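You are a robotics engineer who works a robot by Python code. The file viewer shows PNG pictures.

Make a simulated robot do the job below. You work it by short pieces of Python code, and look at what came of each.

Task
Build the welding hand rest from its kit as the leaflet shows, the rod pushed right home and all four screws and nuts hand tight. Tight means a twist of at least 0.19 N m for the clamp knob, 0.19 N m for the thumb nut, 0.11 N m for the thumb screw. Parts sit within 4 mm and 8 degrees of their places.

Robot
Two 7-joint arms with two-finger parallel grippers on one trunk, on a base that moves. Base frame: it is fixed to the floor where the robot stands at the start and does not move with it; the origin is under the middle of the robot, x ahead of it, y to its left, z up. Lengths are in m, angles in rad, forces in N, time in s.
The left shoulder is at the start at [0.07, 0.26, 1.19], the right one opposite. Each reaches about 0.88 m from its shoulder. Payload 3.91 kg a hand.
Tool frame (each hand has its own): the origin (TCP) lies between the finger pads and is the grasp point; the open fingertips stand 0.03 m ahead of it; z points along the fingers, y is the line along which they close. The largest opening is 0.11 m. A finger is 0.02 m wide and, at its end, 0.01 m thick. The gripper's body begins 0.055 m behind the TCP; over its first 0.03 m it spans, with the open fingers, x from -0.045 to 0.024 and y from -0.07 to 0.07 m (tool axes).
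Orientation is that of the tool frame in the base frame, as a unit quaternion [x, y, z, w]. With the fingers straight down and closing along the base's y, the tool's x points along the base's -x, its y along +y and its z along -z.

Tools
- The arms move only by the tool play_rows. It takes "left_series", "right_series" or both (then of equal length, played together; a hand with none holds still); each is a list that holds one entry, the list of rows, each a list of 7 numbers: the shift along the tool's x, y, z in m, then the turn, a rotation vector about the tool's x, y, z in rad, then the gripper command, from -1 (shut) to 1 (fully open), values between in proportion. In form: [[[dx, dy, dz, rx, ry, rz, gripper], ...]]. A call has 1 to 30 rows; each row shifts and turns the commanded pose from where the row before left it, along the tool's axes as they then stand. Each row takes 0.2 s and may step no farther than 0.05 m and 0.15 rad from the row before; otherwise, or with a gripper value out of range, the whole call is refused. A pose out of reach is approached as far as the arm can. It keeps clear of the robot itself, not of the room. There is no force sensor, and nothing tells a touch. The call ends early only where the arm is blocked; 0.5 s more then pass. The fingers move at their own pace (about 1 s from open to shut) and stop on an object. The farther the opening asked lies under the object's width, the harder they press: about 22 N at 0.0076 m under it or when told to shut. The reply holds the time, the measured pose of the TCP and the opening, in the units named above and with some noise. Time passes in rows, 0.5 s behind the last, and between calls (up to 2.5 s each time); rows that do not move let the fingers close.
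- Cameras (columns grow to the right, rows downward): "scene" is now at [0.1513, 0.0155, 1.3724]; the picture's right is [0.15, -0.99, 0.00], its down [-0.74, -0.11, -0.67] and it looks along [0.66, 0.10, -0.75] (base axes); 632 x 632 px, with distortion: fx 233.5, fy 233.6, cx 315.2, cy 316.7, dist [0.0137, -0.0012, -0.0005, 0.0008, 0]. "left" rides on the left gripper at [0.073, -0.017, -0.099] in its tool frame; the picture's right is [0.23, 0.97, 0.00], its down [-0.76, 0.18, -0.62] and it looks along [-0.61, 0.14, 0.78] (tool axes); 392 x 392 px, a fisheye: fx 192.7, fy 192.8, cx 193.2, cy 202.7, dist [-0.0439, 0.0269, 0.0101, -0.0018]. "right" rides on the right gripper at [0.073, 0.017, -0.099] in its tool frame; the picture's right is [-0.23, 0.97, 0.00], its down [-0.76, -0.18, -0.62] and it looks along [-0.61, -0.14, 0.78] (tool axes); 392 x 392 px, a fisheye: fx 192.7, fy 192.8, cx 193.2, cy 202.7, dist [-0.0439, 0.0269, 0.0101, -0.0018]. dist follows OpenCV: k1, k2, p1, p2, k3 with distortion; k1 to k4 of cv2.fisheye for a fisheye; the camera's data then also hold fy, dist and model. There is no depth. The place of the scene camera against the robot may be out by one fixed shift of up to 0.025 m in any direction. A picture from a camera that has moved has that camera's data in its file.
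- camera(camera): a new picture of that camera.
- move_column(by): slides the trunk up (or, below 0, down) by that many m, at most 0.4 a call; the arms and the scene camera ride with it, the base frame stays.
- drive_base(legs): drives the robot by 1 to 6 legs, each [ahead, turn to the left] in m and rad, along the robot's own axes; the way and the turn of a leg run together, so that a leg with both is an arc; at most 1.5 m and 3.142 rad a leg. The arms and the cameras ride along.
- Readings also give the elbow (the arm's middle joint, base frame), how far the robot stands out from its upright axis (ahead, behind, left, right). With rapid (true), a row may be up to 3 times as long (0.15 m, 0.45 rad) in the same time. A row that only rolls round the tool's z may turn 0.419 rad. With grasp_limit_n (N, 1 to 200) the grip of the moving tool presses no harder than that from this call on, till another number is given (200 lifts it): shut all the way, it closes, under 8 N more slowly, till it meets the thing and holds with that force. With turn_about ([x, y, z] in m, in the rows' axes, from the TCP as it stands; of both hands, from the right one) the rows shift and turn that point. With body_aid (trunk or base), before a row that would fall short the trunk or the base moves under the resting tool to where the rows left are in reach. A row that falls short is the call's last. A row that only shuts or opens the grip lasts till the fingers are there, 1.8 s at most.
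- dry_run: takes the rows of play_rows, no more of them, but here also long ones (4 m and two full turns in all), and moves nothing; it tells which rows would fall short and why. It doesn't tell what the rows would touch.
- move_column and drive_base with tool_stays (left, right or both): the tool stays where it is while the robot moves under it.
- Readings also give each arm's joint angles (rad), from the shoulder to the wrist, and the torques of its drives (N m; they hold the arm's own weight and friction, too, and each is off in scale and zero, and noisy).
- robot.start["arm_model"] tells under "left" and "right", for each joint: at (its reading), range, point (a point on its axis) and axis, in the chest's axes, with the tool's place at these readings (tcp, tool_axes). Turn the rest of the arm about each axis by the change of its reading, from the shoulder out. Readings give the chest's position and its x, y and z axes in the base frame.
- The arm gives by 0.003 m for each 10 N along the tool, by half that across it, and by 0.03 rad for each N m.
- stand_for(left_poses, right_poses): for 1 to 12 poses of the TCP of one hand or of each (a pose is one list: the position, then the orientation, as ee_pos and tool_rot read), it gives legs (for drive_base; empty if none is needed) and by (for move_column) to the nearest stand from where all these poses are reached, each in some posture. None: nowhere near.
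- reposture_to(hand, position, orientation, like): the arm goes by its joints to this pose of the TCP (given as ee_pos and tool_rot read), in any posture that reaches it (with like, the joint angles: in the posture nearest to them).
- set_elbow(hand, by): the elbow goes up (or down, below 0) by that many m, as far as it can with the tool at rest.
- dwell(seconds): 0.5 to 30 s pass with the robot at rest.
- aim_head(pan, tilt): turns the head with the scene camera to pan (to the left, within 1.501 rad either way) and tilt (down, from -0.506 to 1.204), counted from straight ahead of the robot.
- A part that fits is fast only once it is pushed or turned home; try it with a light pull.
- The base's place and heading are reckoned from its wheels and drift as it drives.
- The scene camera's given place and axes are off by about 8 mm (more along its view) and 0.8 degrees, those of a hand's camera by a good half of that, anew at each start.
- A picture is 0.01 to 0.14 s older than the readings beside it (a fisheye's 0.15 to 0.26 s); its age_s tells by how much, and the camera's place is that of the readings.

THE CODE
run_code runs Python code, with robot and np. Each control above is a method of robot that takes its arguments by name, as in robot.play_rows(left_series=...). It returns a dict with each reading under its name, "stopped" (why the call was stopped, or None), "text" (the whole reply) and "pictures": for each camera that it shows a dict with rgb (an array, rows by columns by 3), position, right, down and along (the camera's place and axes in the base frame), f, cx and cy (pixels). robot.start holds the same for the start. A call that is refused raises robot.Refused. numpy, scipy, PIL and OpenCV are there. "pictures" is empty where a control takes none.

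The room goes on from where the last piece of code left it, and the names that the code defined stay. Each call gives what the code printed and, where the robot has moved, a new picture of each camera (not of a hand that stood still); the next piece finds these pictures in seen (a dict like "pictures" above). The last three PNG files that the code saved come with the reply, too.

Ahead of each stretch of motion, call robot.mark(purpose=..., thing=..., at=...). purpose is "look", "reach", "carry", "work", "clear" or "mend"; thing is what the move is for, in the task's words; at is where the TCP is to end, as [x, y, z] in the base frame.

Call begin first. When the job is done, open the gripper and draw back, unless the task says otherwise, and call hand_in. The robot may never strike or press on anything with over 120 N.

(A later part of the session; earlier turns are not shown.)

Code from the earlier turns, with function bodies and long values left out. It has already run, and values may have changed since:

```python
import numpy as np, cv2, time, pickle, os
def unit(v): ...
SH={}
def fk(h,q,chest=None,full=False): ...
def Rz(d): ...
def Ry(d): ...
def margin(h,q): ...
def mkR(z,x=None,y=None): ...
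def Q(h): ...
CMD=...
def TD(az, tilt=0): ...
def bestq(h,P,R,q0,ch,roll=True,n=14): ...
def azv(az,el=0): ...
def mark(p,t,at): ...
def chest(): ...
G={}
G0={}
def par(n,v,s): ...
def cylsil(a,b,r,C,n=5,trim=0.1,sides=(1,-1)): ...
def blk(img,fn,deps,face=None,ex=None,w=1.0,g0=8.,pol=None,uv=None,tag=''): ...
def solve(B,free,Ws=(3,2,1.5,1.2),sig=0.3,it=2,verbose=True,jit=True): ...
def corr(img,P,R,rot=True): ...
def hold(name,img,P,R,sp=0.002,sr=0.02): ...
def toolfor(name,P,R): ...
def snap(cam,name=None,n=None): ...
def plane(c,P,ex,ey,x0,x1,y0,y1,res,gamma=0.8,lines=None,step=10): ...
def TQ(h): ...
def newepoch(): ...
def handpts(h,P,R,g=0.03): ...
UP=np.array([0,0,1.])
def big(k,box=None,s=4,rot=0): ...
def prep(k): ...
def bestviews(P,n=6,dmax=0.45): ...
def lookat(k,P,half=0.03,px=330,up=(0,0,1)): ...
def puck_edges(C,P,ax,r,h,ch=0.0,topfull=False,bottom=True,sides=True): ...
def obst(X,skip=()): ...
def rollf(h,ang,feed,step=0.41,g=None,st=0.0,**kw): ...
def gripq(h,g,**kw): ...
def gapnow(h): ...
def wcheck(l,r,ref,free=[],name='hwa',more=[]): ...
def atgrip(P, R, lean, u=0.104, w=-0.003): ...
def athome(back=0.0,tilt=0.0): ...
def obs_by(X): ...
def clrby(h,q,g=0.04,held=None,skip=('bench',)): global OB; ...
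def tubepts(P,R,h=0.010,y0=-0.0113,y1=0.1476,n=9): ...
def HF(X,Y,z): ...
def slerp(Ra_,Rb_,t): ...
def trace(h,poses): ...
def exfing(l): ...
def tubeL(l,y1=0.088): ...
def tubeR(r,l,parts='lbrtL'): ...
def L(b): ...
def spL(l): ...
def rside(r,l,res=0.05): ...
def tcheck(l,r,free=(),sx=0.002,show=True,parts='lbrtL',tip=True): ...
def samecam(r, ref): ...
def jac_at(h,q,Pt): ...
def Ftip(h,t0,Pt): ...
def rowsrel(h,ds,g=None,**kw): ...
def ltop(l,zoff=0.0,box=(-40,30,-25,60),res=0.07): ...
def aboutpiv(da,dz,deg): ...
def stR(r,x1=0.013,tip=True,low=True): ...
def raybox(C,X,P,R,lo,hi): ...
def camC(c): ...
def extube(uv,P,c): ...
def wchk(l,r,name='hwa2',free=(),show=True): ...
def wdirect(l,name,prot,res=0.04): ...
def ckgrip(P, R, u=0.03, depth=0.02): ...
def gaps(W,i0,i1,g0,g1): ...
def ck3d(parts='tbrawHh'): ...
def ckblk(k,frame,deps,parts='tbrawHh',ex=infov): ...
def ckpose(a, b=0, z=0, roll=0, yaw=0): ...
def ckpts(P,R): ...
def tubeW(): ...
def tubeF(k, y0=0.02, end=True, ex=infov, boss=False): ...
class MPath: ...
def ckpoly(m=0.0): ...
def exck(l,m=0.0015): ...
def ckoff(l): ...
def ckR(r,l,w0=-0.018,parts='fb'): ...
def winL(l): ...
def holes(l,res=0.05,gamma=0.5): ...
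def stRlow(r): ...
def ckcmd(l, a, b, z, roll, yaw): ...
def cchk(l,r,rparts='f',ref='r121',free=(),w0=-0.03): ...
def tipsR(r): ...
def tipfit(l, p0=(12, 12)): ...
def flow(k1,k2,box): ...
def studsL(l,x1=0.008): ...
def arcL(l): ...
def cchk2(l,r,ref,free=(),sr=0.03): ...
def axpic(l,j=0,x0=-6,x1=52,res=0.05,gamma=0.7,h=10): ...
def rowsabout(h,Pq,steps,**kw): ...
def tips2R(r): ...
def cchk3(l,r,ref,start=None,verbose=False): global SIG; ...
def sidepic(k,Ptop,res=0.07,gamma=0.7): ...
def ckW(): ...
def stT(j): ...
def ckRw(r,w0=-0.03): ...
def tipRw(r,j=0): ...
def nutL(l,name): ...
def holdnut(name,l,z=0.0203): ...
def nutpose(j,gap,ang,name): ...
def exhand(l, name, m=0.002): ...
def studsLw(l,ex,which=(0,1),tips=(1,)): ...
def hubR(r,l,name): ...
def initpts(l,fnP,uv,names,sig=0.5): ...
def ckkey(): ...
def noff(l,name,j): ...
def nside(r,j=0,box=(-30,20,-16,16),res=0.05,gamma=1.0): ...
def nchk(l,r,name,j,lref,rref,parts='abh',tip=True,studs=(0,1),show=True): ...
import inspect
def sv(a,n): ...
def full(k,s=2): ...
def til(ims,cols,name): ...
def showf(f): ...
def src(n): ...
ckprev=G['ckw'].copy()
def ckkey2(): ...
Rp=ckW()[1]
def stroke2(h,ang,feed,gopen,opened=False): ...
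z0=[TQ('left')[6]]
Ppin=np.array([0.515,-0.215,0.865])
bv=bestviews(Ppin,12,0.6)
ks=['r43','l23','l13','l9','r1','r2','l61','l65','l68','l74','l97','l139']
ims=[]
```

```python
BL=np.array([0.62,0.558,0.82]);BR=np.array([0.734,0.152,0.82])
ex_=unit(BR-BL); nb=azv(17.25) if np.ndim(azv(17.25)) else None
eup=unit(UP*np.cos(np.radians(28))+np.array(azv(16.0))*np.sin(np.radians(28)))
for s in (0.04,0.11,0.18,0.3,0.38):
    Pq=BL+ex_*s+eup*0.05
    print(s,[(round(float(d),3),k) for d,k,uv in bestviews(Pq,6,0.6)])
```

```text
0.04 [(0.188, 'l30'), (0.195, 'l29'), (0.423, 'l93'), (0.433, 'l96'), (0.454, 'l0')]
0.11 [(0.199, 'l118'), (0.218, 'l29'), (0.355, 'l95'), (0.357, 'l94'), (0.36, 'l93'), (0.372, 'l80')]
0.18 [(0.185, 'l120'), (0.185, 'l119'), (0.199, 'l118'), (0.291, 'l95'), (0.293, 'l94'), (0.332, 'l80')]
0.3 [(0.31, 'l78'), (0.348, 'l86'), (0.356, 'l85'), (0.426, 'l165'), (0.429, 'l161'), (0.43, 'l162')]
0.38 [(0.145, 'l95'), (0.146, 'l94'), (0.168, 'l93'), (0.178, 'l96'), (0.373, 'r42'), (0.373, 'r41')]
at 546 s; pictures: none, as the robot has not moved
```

```python
ims=[]
for k in ['l120','l118','l95']:
    prep(k); ims.append(plane(SH[k],BL,ex_,eup,-10,430,-10,130,0.25,gamma=1.0,step=50))
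til(ims,1,'a.png')
```

```text
at 546 s; pictures: a.png
```

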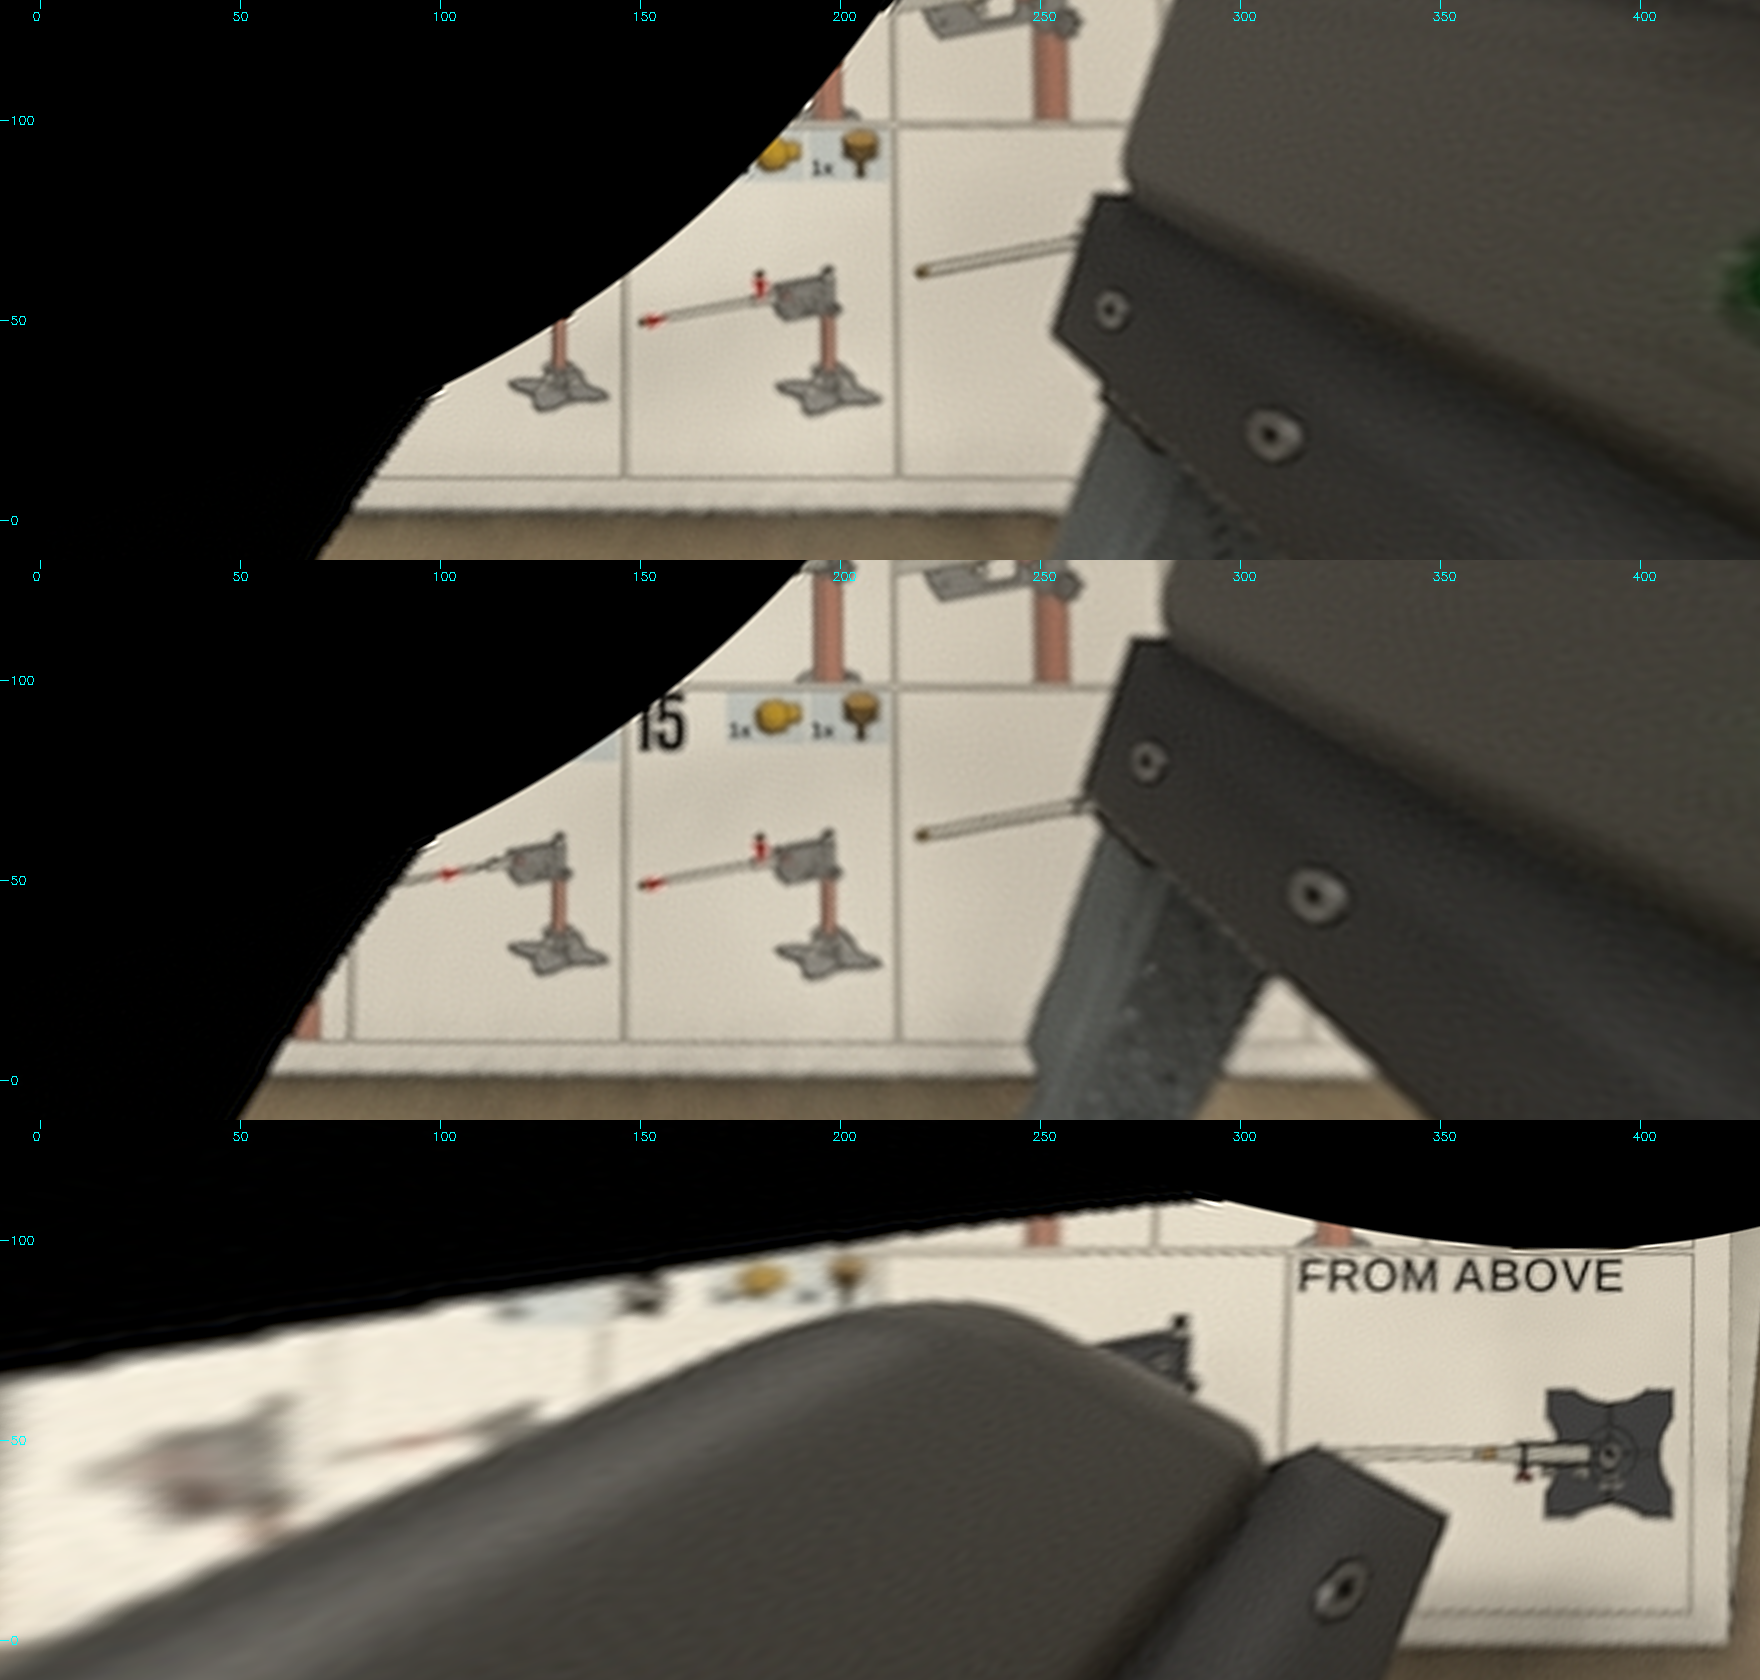

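```python
ims=[]
for k in ['l29','l30']:
    prep(k); ims.append(plane(SH[k],BL,ex_,eup,-5,155,0,115,0.17,gamma=1.0,step=20))
for k in ['l31','l32','l33','l34']:
    prep(k); ims.append(plane(SH[k],BL,ex_,eup,200,420,0,115,0.24,gamma=1.0,step=20))
til(ims,2,'a.png')
```

```text
at 546 s; pictures: none, as the robot has not moved
```

```python
til(ims[:2],2,'b.png'); til(ims[2:],2,'c.png')
```

```text
at 546 s; pictures: b.png, c.png
```

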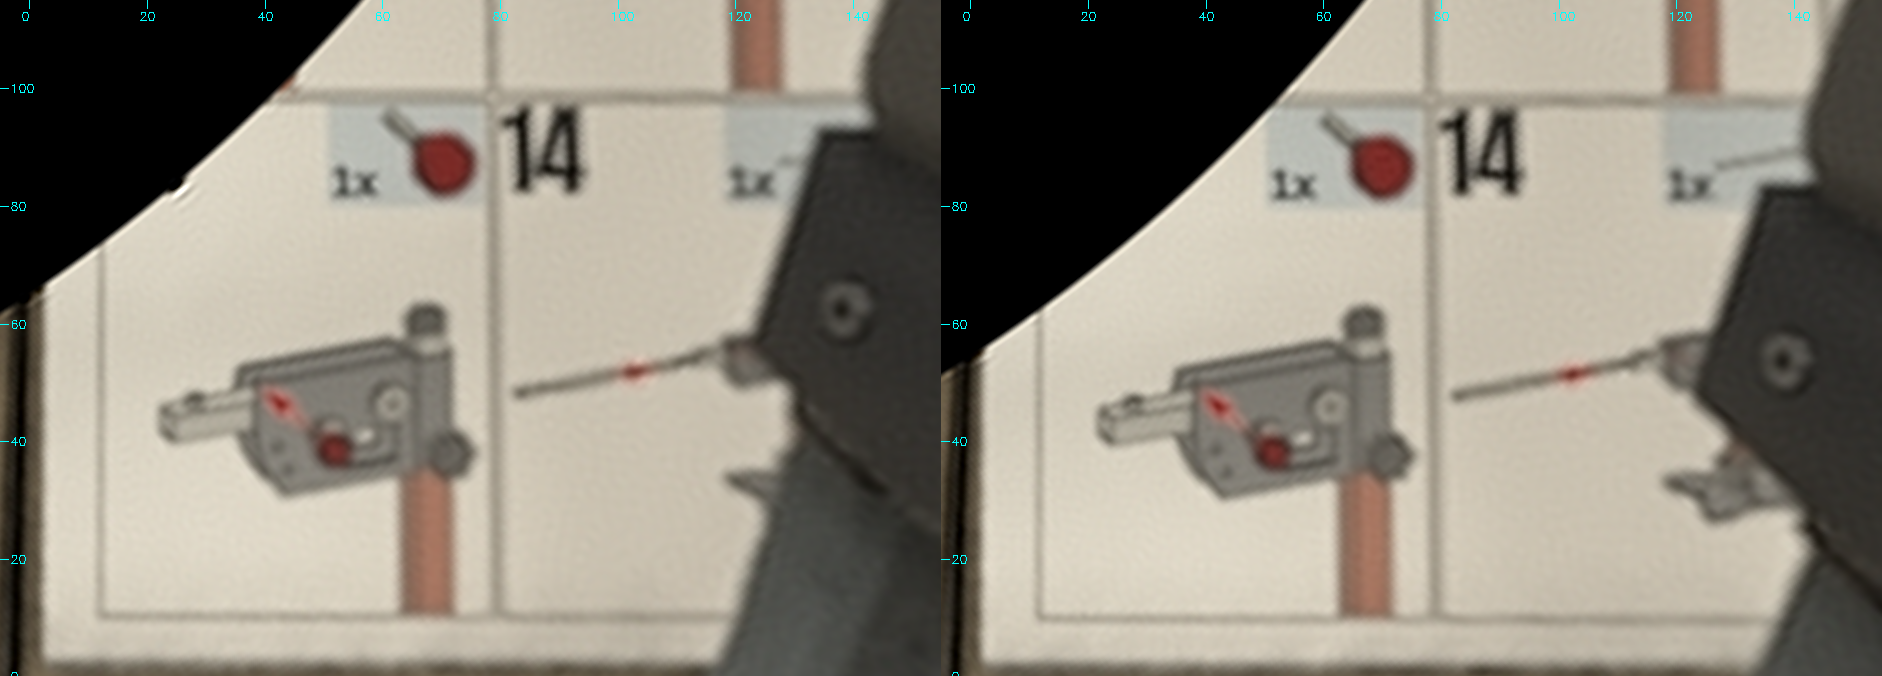

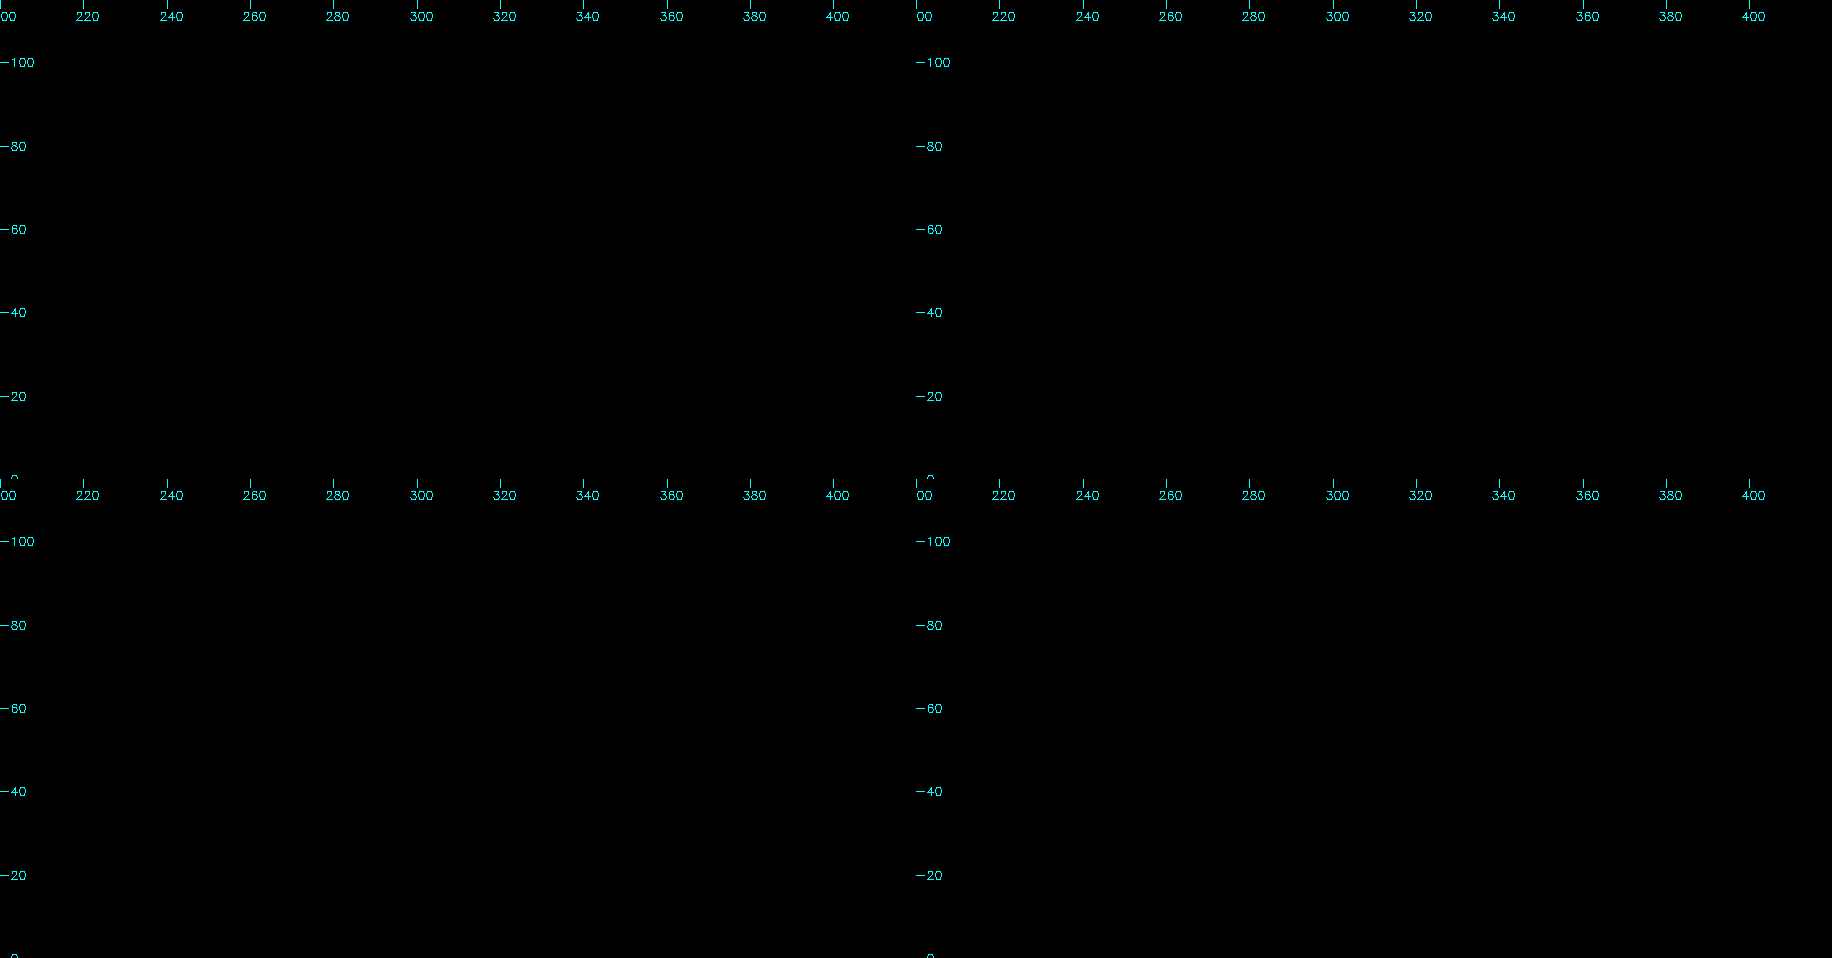

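```python
Pn_=np.array([0.82,0.03,0.86]);Pt_=np.array([0.91,-0.29,0.86])
for P in (Pn_,(Pn_+Pt_)/2,Pt_):
    print([(round(float(d),3),k) for d,k,uv in bestviews(P,24,0.7)])
print(np.round(chest()[0],3) if isinstance(chest(),tuple) else chest())
```

```text
[(0.117, 'l50'), (0.165, 'l49'), (0.183, 'l51'), (0.336, 'l18'), (0.34, 'l16'), (0.342, 'l15'), (0.355, 'r47'), (0.372, 'l48'), (0.389, 'r42'), (0.389, 'r41'), (0.392, 'l35'), (0.392, 'l40'), (0.392, 'l39'), (0.393, 'l36'), (0.397, 'r40'), (0.398, 'r39'), (0.434, 'l158'), (0.438, 'l131'), (0.439, 'l157'), (0.439, 'l130'), (0.441, 'l129'), (0.441, 'l91'), (0.442, 'l127'), (0.443, 'l126')]
[(0.169, 'l49'), (0.203, 'l51'), (0.381, 'r44'), (0.397, 'l33'), (0.397, 'l34'), (0.4, 'l32'), (0.402, 'l28'), (0.405, 'l31'), (0.405, 'l26'), (0.406, 'l25'), (0.422, 'l48'), (0.427, 'r43'), (0.45, 'r42'), (0.451, 'r41'), (0.457, 'r40'), (0.457, 'r39'), (0.513, 'l104'), (0.515, 'l158'), (0.515, 'l105'), (0.518, 'l103'), (0.519, 'l157'), (0.52, 'l35'), (0.521, 'l40'), (0.521, 'l36')]
[(0.385, 'r44'), (0.423, 'r43'), (0.523, 'l48'), (0.556, 'r42'), (0.556, 'r41'), (0.562, 'r39'), (0.562, 'r40'), (0.599, 'r1'), (0.599, 'r12'), (0.599, 'r8'), (0.6, 'r2'), (0.601, 'r35'), (0.601, 'r34'), (0.601, 'r33'), (0.618, 'l57'), (0.62, 'l58'), (0.63, 'l158'), (0.634, 'l157'), (0.638, 'l156'), (0.642, 'l71'), (0.643, 'l70'), (0.644, 'l74'), (0.646, 'l91'), (0.646, 'l155')]
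[-0.001  0.001  1.421]
at 546 s; pictures: none, as the robot has not moved
```

```python
ims=[lookat(k,Pn_,0.05,450) for k in ['l50','l49','l51','l158']]+[lookat(k,Pt_,0.07,450) for k in ['r44','r43','l48','r39']]+[lookat(k,(Pt_+Pn_)/2,0.2,450) for k in ['l49','r44','l48','l155']]
til(ims,4,'a.png')
```

```text
at 546 s; pictures: a.png
```

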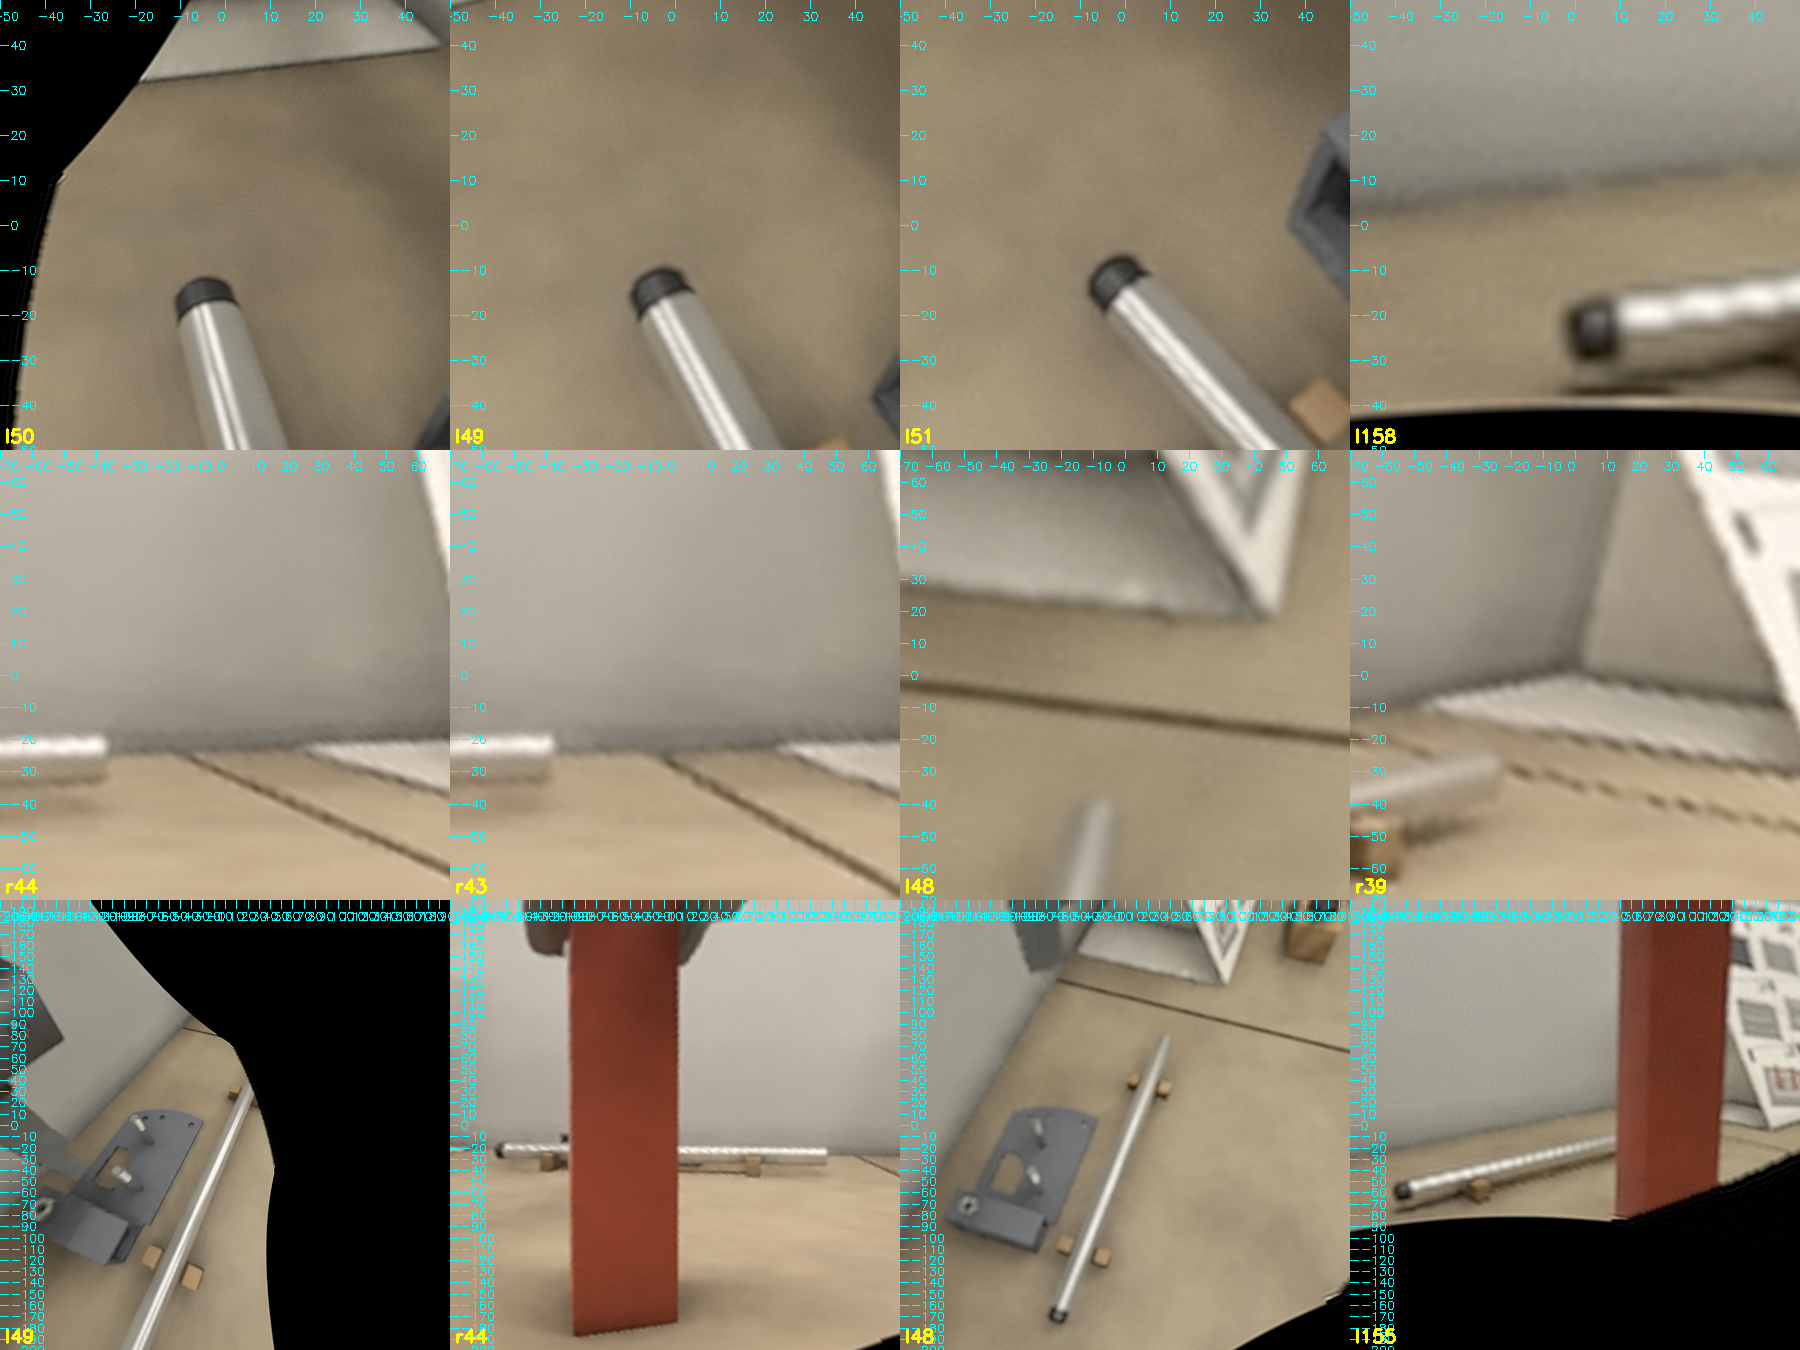

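```python
def vray(k,P,xy):
    c=prep(k); C=camC(c); d=unit(P-C); ex=unit(np.cross(d,UP)); ey=np.cross(ex,d)
    return C,unit(P+ex*xy[0]*1e-3+ey*xy[1]*1e-3-C)
def tri(rays):
    A=sum(np.eye(3)-np.outer(d,d) for C,d in rays); b=sum((np.eye(3)-np.outer(d,d))@C for C,d in rays)
    X=np.linalg.solve(A,b); print(np.round(X,4),'res mm',[round(float(np.linalg.norm(np.cross(X-C,d)))*1000,1) for C,d in rays]); return X
N_=tri([vray(k,Pn_,xy) for k,xy in [('l50',(-5,-14)),('l49',(-4,-12)),('l51',(-3,-10)),('l158',(-1.5,-23))]])
T_=tri([vray(k,Pt_,xy) for k,xy in [('r44',(-37,-26)),('r43',(-38,-26)),('l48',(-7,-40)),('r39',(-24,-31))]])
print(np.linalg.norm(N_-T_),np.degrees(np.arctan2(*(N_-T_)[1::-1])))
Kp=tri([vray(k,Ppin-UP*0.008,xy) for k,xy in [('r43',(-1.5,20)),('r1',(1,13)),('r2',(-1,13.5)),('l61',(1.5,7)),('l65',(3.5,9.5)),('l68',(3,13)),('l74',(5.5,22))]])
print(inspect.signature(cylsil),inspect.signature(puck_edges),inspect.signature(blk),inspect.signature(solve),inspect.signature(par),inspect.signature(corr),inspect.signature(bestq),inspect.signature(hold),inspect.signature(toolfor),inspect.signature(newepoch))
```

```text
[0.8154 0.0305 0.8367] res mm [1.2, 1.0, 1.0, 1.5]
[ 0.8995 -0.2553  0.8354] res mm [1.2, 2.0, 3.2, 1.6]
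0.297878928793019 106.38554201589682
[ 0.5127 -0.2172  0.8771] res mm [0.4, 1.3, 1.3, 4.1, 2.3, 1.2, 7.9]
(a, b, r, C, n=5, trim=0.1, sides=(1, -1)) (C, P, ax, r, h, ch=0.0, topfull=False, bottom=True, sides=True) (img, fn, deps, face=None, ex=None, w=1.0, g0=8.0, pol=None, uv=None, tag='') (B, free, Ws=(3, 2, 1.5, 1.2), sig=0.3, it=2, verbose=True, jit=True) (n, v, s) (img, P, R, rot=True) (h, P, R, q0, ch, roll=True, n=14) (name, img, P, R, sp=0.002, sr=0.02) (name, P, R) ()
at 546 s; pictures: none, as the robot has not moved
```

```python
ch0=chest(); print(ch0)
for h in ('left','right'):
    P,R,pts,axs=fk(h,Q(h),ch0,True); print(h,np.round(pts,3))
ur=unit(N_-T_); nr=np.cross(ur,UP); Cr=(N_+T_)/2
def chs(dx=0,dy=0,dz=0,dyaw=0):
    return (ch0[0]+np.array([dx,dy,dz]),Rz(dyaw)@ch0[1])
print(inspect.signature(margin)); print(robot.start['arm_model']['left'])
```

```text
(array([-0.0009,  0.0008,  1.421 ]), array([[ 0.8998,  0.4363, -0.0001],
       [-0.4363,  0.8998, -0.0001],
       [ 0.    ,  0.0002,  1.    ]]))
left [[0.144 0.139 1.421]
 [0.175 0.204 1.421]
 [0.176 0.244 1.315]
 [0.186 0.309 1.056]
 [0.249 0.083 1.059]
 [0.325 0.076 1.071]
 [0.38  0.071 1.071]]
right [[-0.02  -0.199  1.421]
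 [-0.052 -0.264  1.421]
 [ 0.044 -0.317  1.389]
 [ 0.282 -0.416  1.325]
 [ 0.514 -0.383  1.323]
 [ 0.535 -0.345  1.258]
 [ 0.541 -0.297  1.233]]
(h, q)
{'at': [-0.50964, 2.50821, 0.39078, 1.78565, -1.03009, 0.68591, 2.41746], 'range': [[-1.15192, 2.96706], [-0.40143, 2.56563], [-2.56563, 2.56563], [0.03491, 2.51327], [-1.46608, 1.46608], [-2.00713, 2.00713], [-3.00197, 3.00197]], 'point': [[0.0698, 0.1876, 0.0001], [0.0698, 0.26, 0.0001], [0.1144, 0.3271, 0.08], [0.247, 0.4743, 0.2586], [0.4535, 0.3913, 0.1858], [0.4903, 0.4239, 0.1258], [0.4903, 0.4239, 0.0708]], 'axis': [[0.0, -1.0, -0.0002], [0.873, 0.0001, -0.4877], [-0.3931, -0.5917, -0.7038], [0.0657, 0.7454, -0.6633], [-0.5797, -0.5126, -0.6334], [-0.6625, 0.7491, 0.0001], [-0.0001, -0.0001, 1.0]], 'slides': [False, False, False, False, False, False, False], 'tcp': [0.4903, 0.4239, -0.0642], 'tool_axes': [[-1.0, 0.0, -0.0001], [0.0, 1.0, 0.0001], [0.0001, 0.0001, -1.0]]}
at 546 s; pictures: none, as the robot has not moved
```

```python
G['ckw']=ckprev.copy(); G['ckw'][:3]=(ckprev[:3]+np.array([0.5428,0.0091,1.0868]))/2; G0['ckw']=G['ckw'].copy()
def holeW(x=0.0):
    P,R=ckW(); return P+R@np.array([x,G['cP'][0],G['cP'][1]])
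print(holeW(),G['cP'])
par('pin',np.array([0.5127,-0.2172,0.8775]),np.array([0.002,0.002,0.002])); par('pinS',np.array([0.012,0.013]),np.array([0.001,0.002]))
def lean(R,deg): return R@Ry(deg)
ch=chest()
for az in (185,5):
  for ln in (0,-10,-15,10,15):
    R=lean(TD(az),ln); P=G['pin']-R[:,2]*0.024+np.array([0,0,-0.006])
    q,m=bestq('right',P,R,np.array([0.5,0.5,-1.0,1.0,-0.8,0,2.5 if az>90 else 0]),ch)
    print(az,ln,np.round(R[:,2],2),np.round(q,2),m)
Rp=ckW()[1]
for side in (-1,1):
  for yaw in (0,10,15):
    z=Rz(yaw)@Rp[:,0]; R=mkR(z,x=side*Rp[:,1]); P=holeW()-Rp[:,0]*0.05-z*0.024
    q,m=bestq('right',P,R,np.array([1.0,0.0,-1.0,1.4,0,-0.8,0]),ch)
    print('ins',side,yaw,np.round(q,2),m,np.round(fk('right',q,ch,True)[2][3],3))
```

```text
[0.5507 0.0882 1.1   ] [ 0.0793  0.0141  0.0776 -0.022   0.0696 -0.0399  0.003 ]
185 0 [ 0.  0. -1.] [ 1.24 -0.4  -2.51  0.55 -0.82  0.44  2.31] 0.00312058124194331
185 -10 [ 0.17  0.02 -0.98] [ 0.91 -0.11 -1.18  0.77 -1.07 -0.76  1.51] 0.29465634455613104
185 -15 [ 0.26  0.02 -0.97] [ 0.92 -0.03 -1.33  0.94 -1.   -0.7   1.62] 0.37035137117726424
185 10 [-0.17 -0.02 -0.98] [ 1.26 -0.4  -2.57  0.55 -0.85  0.59  2.31] -0.03290408192758102
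185 15 [-0.26 -0.02 -0.97] [ 1.12 -0.4  -2.57  0.17 -1.15  0.79  2.05] -0.08242336167441343
5 0 [ 0.  0. -1.] [ 1.24 -0.4  -2.53  0.56 -0.8   0.45 -0.81] 0.0035909251859055358
5 -10 [-0.17 -0.02 -0.98] [ 1.26 -0.4  -2.57  0.55 -0.85  0.59 -0.83] -0.03282410639725206
5 -15 [-0.26 -0.02 -0.97] [ 1.26 -0.4  -2.57  0.55 -0.89  0.64 -0.85] -0.050170530934019644
5 10 [ 0.17  0.02 -0.98] [ 0.92 -0.11 -1.19  0.77 -1.07 -0.74 -1.62] 0.29498322288439327
5 15 [ 0.26  0.02 -0.97] [ 0.91 -0.03 -1.3   0.94 -1.   -0.72 -1.54] 0.3704780508024671
ins -1 0 [ 0.3  -0.4  -1.67  1.12  1.4  -0.2  -1.42] -0.09544420948337116 [ 0.112 -0.147  1.099]
ins -1 10 [ 0.33 -0.4  -1.67  1.2   1.12 -0.33 -1.42] -0.00788314292547184 [ 0.122 -0.152  1.103]
ins -1 15 [ 0.33 -0.36 -1.62  1.27  0.99 -0.31 -1.43] 0.042806521683054655 [ 0.119 -0.166  1.096]
ins 1 0 [ 0.21 -0.4  -1.53  1.18  1.19 -0.16  1.62] -0.05961588511313304 [ 0.089 -0.136  1.093]
ins 1 10 [ 0.24 -0.4  -1.53  1.23  1.01 -0.22  1.62] -0.007574982195294576 [ 0.098 -0.141  1.095]
ins 1 15 [ 0.32 -0.36 -1.61  1.27  0.98 -0.31  1.7 ] 0.043165867063116314 [ 0.117 -0.166  1.095]
at 546 s; pictures: none, as the robot has not moved
```

```python
def arm_pts(h,q,ch):
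    P,R,pts,axs=fk(h,q,ch,True)
    segs=[(pts[1],pts[3],0.06),(pts[3],pts[4],0.055),(pts[4],pts[5],0.05),(pts[5],P-0.10*R[:,2],0.045)]
    X=[];r=[]
    for a,b,rr in segs:
        for t in np.linspace(0,1,6): X.append(a+(b-a)*t); r.append(rr)
    return np.array(X),np.array(r)
def clr2(ql,qr,ch,gl=0.04,gr=0.04):
    A,ra=arm_pts('left',ql,ch);B_,rb=arm_pts('right',qr,ch)
    Pl,Rl=fk('left',ql,ch)[:2];Pr,Rr=fk('right',qr,ch)[:2]
    A=np.vstack([A,handpts('left',Pl,Rl,gl)]);ra=np.r_[ra,np.full(len(A)-len(ra),0.005)]
    B_=np.vstack([B_,handpts('right',Pr,Rr,gr)]);rb=np.r_[rb,np.full(len(B_)-len(rb),0.005)]
    return (np.linalg.norm(A[:,None]-B_[None],axis=2)-ra[:,None]-rb[None]).min()
def clrobs(h,q,ch,skip=('bench','pin'),g=0.04):
    A,ra=arm_pts(h,q,ch);P,R=fk(h,q,ch)[:2];H=handpts(h,P,R,g)
    return min((obst(A,skip)-ra).min(),obst(H,skip).min())
for az in (130,160,100,-50,-20):
  for ln in (0,15,25,35):
    R=lean(TD(az),-ln if az>0 else ln); P=G['pin']-R[:,2]*0.024+np.array([0,0,-0.006])
    q,m=bestq('left',P,R,np.array([0.9,0.5,-1.0,1.3,-0.5,-0.5,2.5 if az>0 else -0.5]),ch)
    print(az,ln,np.round(R[:,2],2),np.round(q,2),'m %.2f'%m,'elbow',np.round(fk('left',q,ch,True)[2][3],2),'right %.3f'%clr2(q,Q('right'),ch,0.04,0.06),'obs %.3f'%clrobs('left',q,ch))
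```

```text
130 0 [ 0.  0. -1.] [ 1.07 -0.14 -1.5   0.56 -1.21 -0.37  1.76] m 0.26 elbow [ 0.43 -0.01  1.25] right -0.045 obs 0.054
130 15 [ 0.17 -0.2  -0.97] [ 1.06  0.09 -1.65  1.12 -0.96 -0.53  2.01] m 0.50 elbow [0.47 0.07 1.23] right -0.047 obs 0.014
130 25 [ 0.27 -0.32 -0.91] [ 0.87  0.21 -1.43  1.3  -0.78 -0.8   1.74] m 0.61 elbow [0.46 0.12 1.18] right 0.005 obs 0.003
130 35 [ 0.37 -0.44 -0.82] [ 0.79  0.29 -1.49  1.42 -0.41 -0.86  1.52] m 0.70 elbow [0.45 0.16 1.16] right 0.063 obs 0.002
160 0 [ 0.  0. -1.] [ 1.07 -0.14 -1.51  0.56 -1.2  -0.36  2.29] m 0.26 elbow [ 0.43 -0.01  1.25] right -0.045 obs 0.054
160 15 [ 0.24 -0.09 -0.97] [ 1.07 -0.   -1.68  1.03 -1.07 -0.6   2.6 ] m 0.40 elbow [0.46 0.03 1.24] right -0.030 obs 0.040
160 25 [ 0.4  -0.14 -0.91] [ 0.75  0.09 -1.2   1.21 -0.84 -1.16  2.06] m 0.49 elbow [0.42 0.09 1.15] right 0.007 obs 0.032
160 35 [ 0.54 -0.2  -0.82] [ 0.69  0.15 -1.36  1.34 -0.31 -1.25  1.73] m 0.55 elbow [0.41 0.12 1.13] right 0.071 obs 0.040
100 0 [ 0.  0. -1.] [ 1.07 -0.14 -1.49  0.55 -1.21 -0.37  1.23] m 0.26 elbow [ 0.43 -0.01  1.25] right -0.045 obs 0.054
100 15 [ 0.04 -0.25 -0.97] [ 1.06  0.13 -1.63  1.09 -0.93 -0.36  1.43] m 0.53 elbow [0.48 0.08 1.23] right -0.040 obs 0.003
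100 25 [ 0.07 -0.42 -0.91] [ 0.95  0.26 -1.51  1.24 -0.76 -0.44  1.27] m 0.66 elbow [0.48 0.13 1.2 ] right 0.011 obs -0.028
100 35 [ 0.1  -0.56 -0.82] [ 0.89  0.35 -1.54  1.33 -0.51 -0.4   1.16] m 0.75 elbow [0.47 0.17 1.19] right 0.057 obs -0.028
-50 0 [ 0.  0. -1.] [ 1.08 -0.14 -1.52  0.56 -1.2  -0.35 -1.37] m 0.26 elbow [ 0.43 -0.01  1.25] right -0.046 obs 0.055
-50 15 [ 0.17 -0.2  -0.97] [ 1.05  0.1  -1.63  1.12 -0.97 -0.54 -1.15] m 0.50 elbow [0.47 0.07 1.23] right -0.048 obs 0.013
-50 25 [ 0.27 -0.32 -0.91] [ 0.86  0.21 -1.4   1.3  -0.78 -0.81 -1.43] m 0.61 elbow [0.46 0.12 1.18] right 0.006 obs 0.003
-50 35 [ 0.37 -0.44 -0.82] [ 0.78  0.29 -1.47  1.42 -0.4  -0.86 -1.64] m 0.70 elbow [0.45 0.16 1.16] right 0.064 obs 0.002
-20 0 [ 0.  0. -1.] [ 1.07 -0.14 -1.49  0.55 -1.21 -0.37 -0.86] m 0.26 elbow [ 0.43 -0.01  1.25] right -0.045 obs 0.054
-20 15 [ 0.24 -0.09 -0.97] [ 1.08 -0.   -1.7   1.03 -1.06 -0.58 -0.53] m 0.40 elbow [0.46 0.03 1.24] right -0.030 obs 0.041
-20 25 [ 0.4  -0.14 -0.91] [ 0.74  0.09 -1.19  1.21 -0.84 -1.16 -1.1 ] m 0.49 elbow [0.42 0.09 1.15] right 0.007 obs 0.032
-20 35 [ 0.54 -0.2  -0.82] [ 0.69  0.15 -1.36  1.34 -0.33 -1.25 -1.38] m 0.55 elbow [0.41 0.12 1.13] right 0.068 obs 0.040
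at 546 s; pictures: none, as the robot has not moved
```

```python
fwd=ch0[1][:,0]
def chd(d,dz=0,dyaw=0,dl=0): return (ch0[0]+fwd*d+ch0[1][:,1]*dl+UP*dz,Rz(dyaw)@ch0[1])
Pt,Rt=tubeW(); print(Pt,Rt)
bb=Rt[:,1]; mouth=Pt+bb*0.1476
def test(name,h,P,R,qg,ch,skip=('bench','pin'),roll=False):
    q,m=bestq(h,P,R,np.array(qg,float),ch,roll=roll); e=np.linalg.norm(fk(h,q,ch)[0]-P)
    A,ra=arm_pts(h,q,ch); co=(obst(A,skip)-ra).min()
    el=fk(h,q,ch,True)[2][3]; ec=(el-ch[0])@ch[1]
    print('  %-14s'%name,np.round(q,2),'m %.2f e %.3f'%(m,e),'elbow',np.round(el,2),'in chest',np.round(ec,2),'obs %.3f'%co); return q
for d in (0.10,0.14,0.18):
    ch=chd(d); print('d',d)
    for ln in (0,15):
        R=lean(TD(130),-ln); test('pin pick %d'%ln,'left',G['pin']-R[:,2]*0.024-UP*0.006,R,[0.9,0.5,-1.0,1.3,-0.5,-0.5,1.8],ch)
    R=mkR(Rp[:,0],x=UP); test('pin ins','left',holeW()-Rp[:,0]*0.08,R,[-0.5,0.2,-0.8,2.2,1.0,0,2.5],ch)
    for ln in (0,15):
        R=lean(TD(106.4),ln); test('rod pick %d'%ln,'left',N_-ur*0.13-R[:,2]*0.019,R,[1.2,0.3,-1.3,1.0,-1,-0.5,2.2],ch)
        R=lean(TD(264.2),ln); test('rod ins %d'%ln,'left',mouth+bb*0.14-R[:,2]*0.019,R,[1.0,1.2,-1.4,2.0,-1.2,0,-2.2],ch)
    R=TD(-65); test('plug pick','left',G['plug']+UP*0.02,R,[0,1.3,-0.9,2.1,-0.8,-0.7,-1.8],ch)
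    test('tscr pick','left',G['tscr']+UP*0.02,R,[0,1.3,-0.9,2.1,-0.8,-0.7,-1.8],ch)
    test('tscr ins','left',Pt+bb*0.1292+UP*0.055,R,[1.3,1.18,-1.42,2.0,-1.25,0,-1.0],ch)
    R=mkR(-bb,x=UP); test('plug ins','left',mouth+bb*0.28,R,[1.0,1.2,-1.4,1.5,1,0,2],ch,roll=True)
```

```text
[0.5599 0.0074 1.0878] [[ 0.9946  0.1032  0.007 ]
 [-0.1034  0.994   0.0351]
 [-0.0034 -0.0356  0.9994]]
d 0.1
  pin pick 0     [ 1.21 -0.01 -2.    1.29 -1.07 -0.23  2.47] m 0.39 e 0.000 elbow [ 0.57 -0.02  1.28] in chest [ 0.42  0.23 -0.14] obs 0.055
  pin pick 15    [ 1.14  0.12 -1.94  1.53 -0.95 -0.62  2.45] m 0.52 e 0.000 elbow [0.58 0.03 1.25] in chest [ 0.41  0.28 -0.17] obs 0.016
  pin ins        [-0.88 -0.23 -0.02  2.36  0.18  0.13  3.  ] m 0.15 e 0.000 elbow [-0.01  0.2   1.16] in chest [-0.19  0.17 -0.26] obs 0.119
  rod pick 0     [ 1.11  0.01 -2.57  0.12 -0.58  0.81  1.61] m -0.07 e 0.060 elbow [0.55 0.01 1.23] in chest [ 0.4   0.25 -0.19] obs 0.025
  rod ins 0      [ 2.17  1.54 -2.43  2.16 -1.34 -0.13 -2.19] m 0.13 e 0.000 elbow [0.47 0.48 1.42] in chest [ 0.11  0.64 -0.  ] obs 0.125
  rod pick 15    [ 1.23  0.01 -2.57  0.41 -0.72  0.73  1.69] m -0.13 e 0.100 elbow [ 0.57 -0.    1.27] in chest [ 0.42  0.25 -0.15] obs 0.056
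  rod ins 15     [ 0.7   1.7  -1.1   2.06 -1.01  0.11 -2.42] m 0.45 e 0.000 elbow [0.43 0.5  1.45] in chest [0.07 0.64 0.03] obs 0.149
  plug pick      [-0.04  0.98 -0.9   2.16 -1.1  -1.   -1.64] m 0.35 e 0.000 elbow [0.4  0.43 1.19] in chest [ 0.08  0.56 -0.23] obs 0.080
  tscr pick      [-0.46  1.36 -1.09  2.07 -0.02 -0.68 -2.34] m 0.45 e 0.000 elbow [0.39 0.5  1.32] in chest [ 0.04  0.62 -0.1 ] obs 0.245
  tscr ins       [ 2.1   0.98 -2.43  2.38 -1.09 -0.08 -1.  ] m 0.13 e 0.000 elbow [0.59 0.34 1.52] in chest [0.28 0.56 0.09] obs 0.088
  plug ins       [ 0.37  1.34 -1.41  0.78 -0.72  2.01  3.  ] m -0.04 e 0.029 elbow [0.46 0.47 1.31] in chest [ 0.12  0.62 -0.11] obs 0.089
d 0.14
  pin pick 0     [ 1.22 -0.   -2.05  1.45 -1.06 -0.29  2.61] m 0.40 e 0.000 elbow [ 0.6  -0.04  1.28] in chest [ 0.42  0.23 -0.14] obs 0.060
  pin pick 15    [ 1.15  0.1  -2.02  1.65 -0.96 -0.69  2.6 ] m 0.50 e 0.000 elbow [0.61 0.01 1.25] in chest [ 0.41  0.27 -0.17] obs 0.024
  pin ins        [-1.01 -0.2  -0.05  2.37  0.21  0.24  3.04] m 0.14 e 0.000 elbow [0.  0.2 1.2] in chest [-0.23  0.18 -0.22] obs 0.119
  rod pick 0     [ 1.08 -0.   -2.57  0.09 -0.64  0.79  1.54] m -0.04 e 0.030 elbow [ 0.58 -0.01  1.22] in chest [ 0.39  0.24 -0.2 ] obs 0.026
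  rod ins 0      [ 0.43  1.68 -0.81  2.26 -1.21 -0.16 -2.19] m 0.25 e 0.000 elbow [0.48 0.48 1.45] in chest [0.08 0.64 0.03] obs 0.125
  rod pick 15    [ 1.25  0.03 -2.57  0.51 -0.76  0.65  1.68] m -0.09 e 0.074 elbow [ 0.61 -0.02  1.28] in chest [ 0.42  0.25 -0.15] obs 0.081
  rod ins 15     [ 1.3   1.78 -1.65  2.14 -1.08  0.07 -2.47] m 0.38 e 0.000 elbow [0.42 0.5  1.43] in chest [0.02 0.64 0.01] obs 0.149
  plug pick      [-0.45  0.85 -0.44  2.19 -1.12 -1.08 -1.91] m 0.32 e 0.000 elbow [0.34 0.43 1.17] in chest [-0.02  0.53 -0.25] obs 0.094
  tscr pick      [ 0.22  1.34 -2.1   2.05  0.37 -0.68 -2.37] m 0.46 e 0.000 elbow [0.47 0.47 1.31] in chest [ 0.08  0.62 -0.11] obs 0.245
  tscr ins       [ 1.66  1.16 -1.78  2.51 -1.47 -0.07 -0.91] m -0.00 e 0.004 elbow [0.61 0.37 1.43] in chest [0.25 0.59 0.01] obs 0.088
  plug ins       [ 0.12  1.37 -1.22  0.83 -0.66  2.01  3.  ] m -0.04 e 0.027 elbow [0.48 0.46 1.32] in chest [ 0.09  0.63 -0.1 ] obs 0.085
d 0.18
  pin pick 0     [ 1.21 -0.01 -2.08  1.58 -1.07 -0.36  2.73] m 0.39 e 0.000 elbow [ 0.64 -0.05  1.27] in chest [ 0.42  0.23 -0.15] obs 0.067
  pin pick 15    [ 1.16  0.06 -2.1   1.75 -0.98 -0.75  2.76] m 0.46 e 0.000 elbow [ 0.64 -0.03  1.25] in chest [ 0.41  0.26 -0.17] obs 0.035
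  pin ins        [-1.    0.24 -0.55  2.36  0.86  0.38  3.06] m 0.15 e 0.000 elbow [0.1  0.32 1.2 ] in chest [-0.23  0.33 -0.22] obs 0.119
  rod pick 0     [ 1.12  0.05 -2.51  0.28 -0.69  0.63  1.5 ] m 0.05 e 0.000 elbow [ 0.63 -0.02  1.23] in chest [ 0.4   0.26 -0.19] obs 0.058
  rod ins 0      [-0.65  2.3  -0.72  2.34 -0.05 -0.21 -2.26] m 0.17 e 0.000 elbow [0.61 0.32 1.6 ] in chest [0.23 0.56 0.17] obs 0.125
  rod pick 15    [ 1.1  -0.07 -2.57  0.16 -0.96  0.73  1.43] m -0.05 e 0.044 elbow [ 0.61 -0.05  1.23] in chest [ 0.39  0.22 -0.19] obs 0.042
  rod ins 15     [ 1.5   1.9  -1.81  2.2  -1.15  0.05 -2.52] m 0.31 e 0.000 elbow [0.41 0.5  1.42] in chest [-0.02  0.63 -0.  ] obs 0.149
  plug pick      [-0.77  0.52  0.04  2.21 -1.14 -1.14 -2.37] m 0.30 e 0.000 elbow [0.23 0.39 1.17] in chest [-0.14  0.45 -0.26] obs 0.126
  tscr pick      [ 0.03  1.32 -2.04  2.02  0.54 -0.65 -2.48] m 0.50 e 0.000 elbow [0.49 0.45 1.3 ] in chest [ 0.06  0.62 -0.12] obs 0.245
  tscr ins       [ 1.59  1.23 -1.74  2.51 -1.47 -0.06 -0.98] m -0.03 e 0.029 elbow [0.63 0.37 1.42] in chest [ 0.23  0.61 -0.  ] obs 0.081
  plug ins       [-0.19  1.39 -0.98  0.87 -0.58  2.01  3.  ] m -0.03 e 0.026 elbow [0.5  0.46 1.33] in chest [ 0.07  0.63 -0.09] obs 0.083
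at 546 s; pictures: none, as the robot has not moved
```

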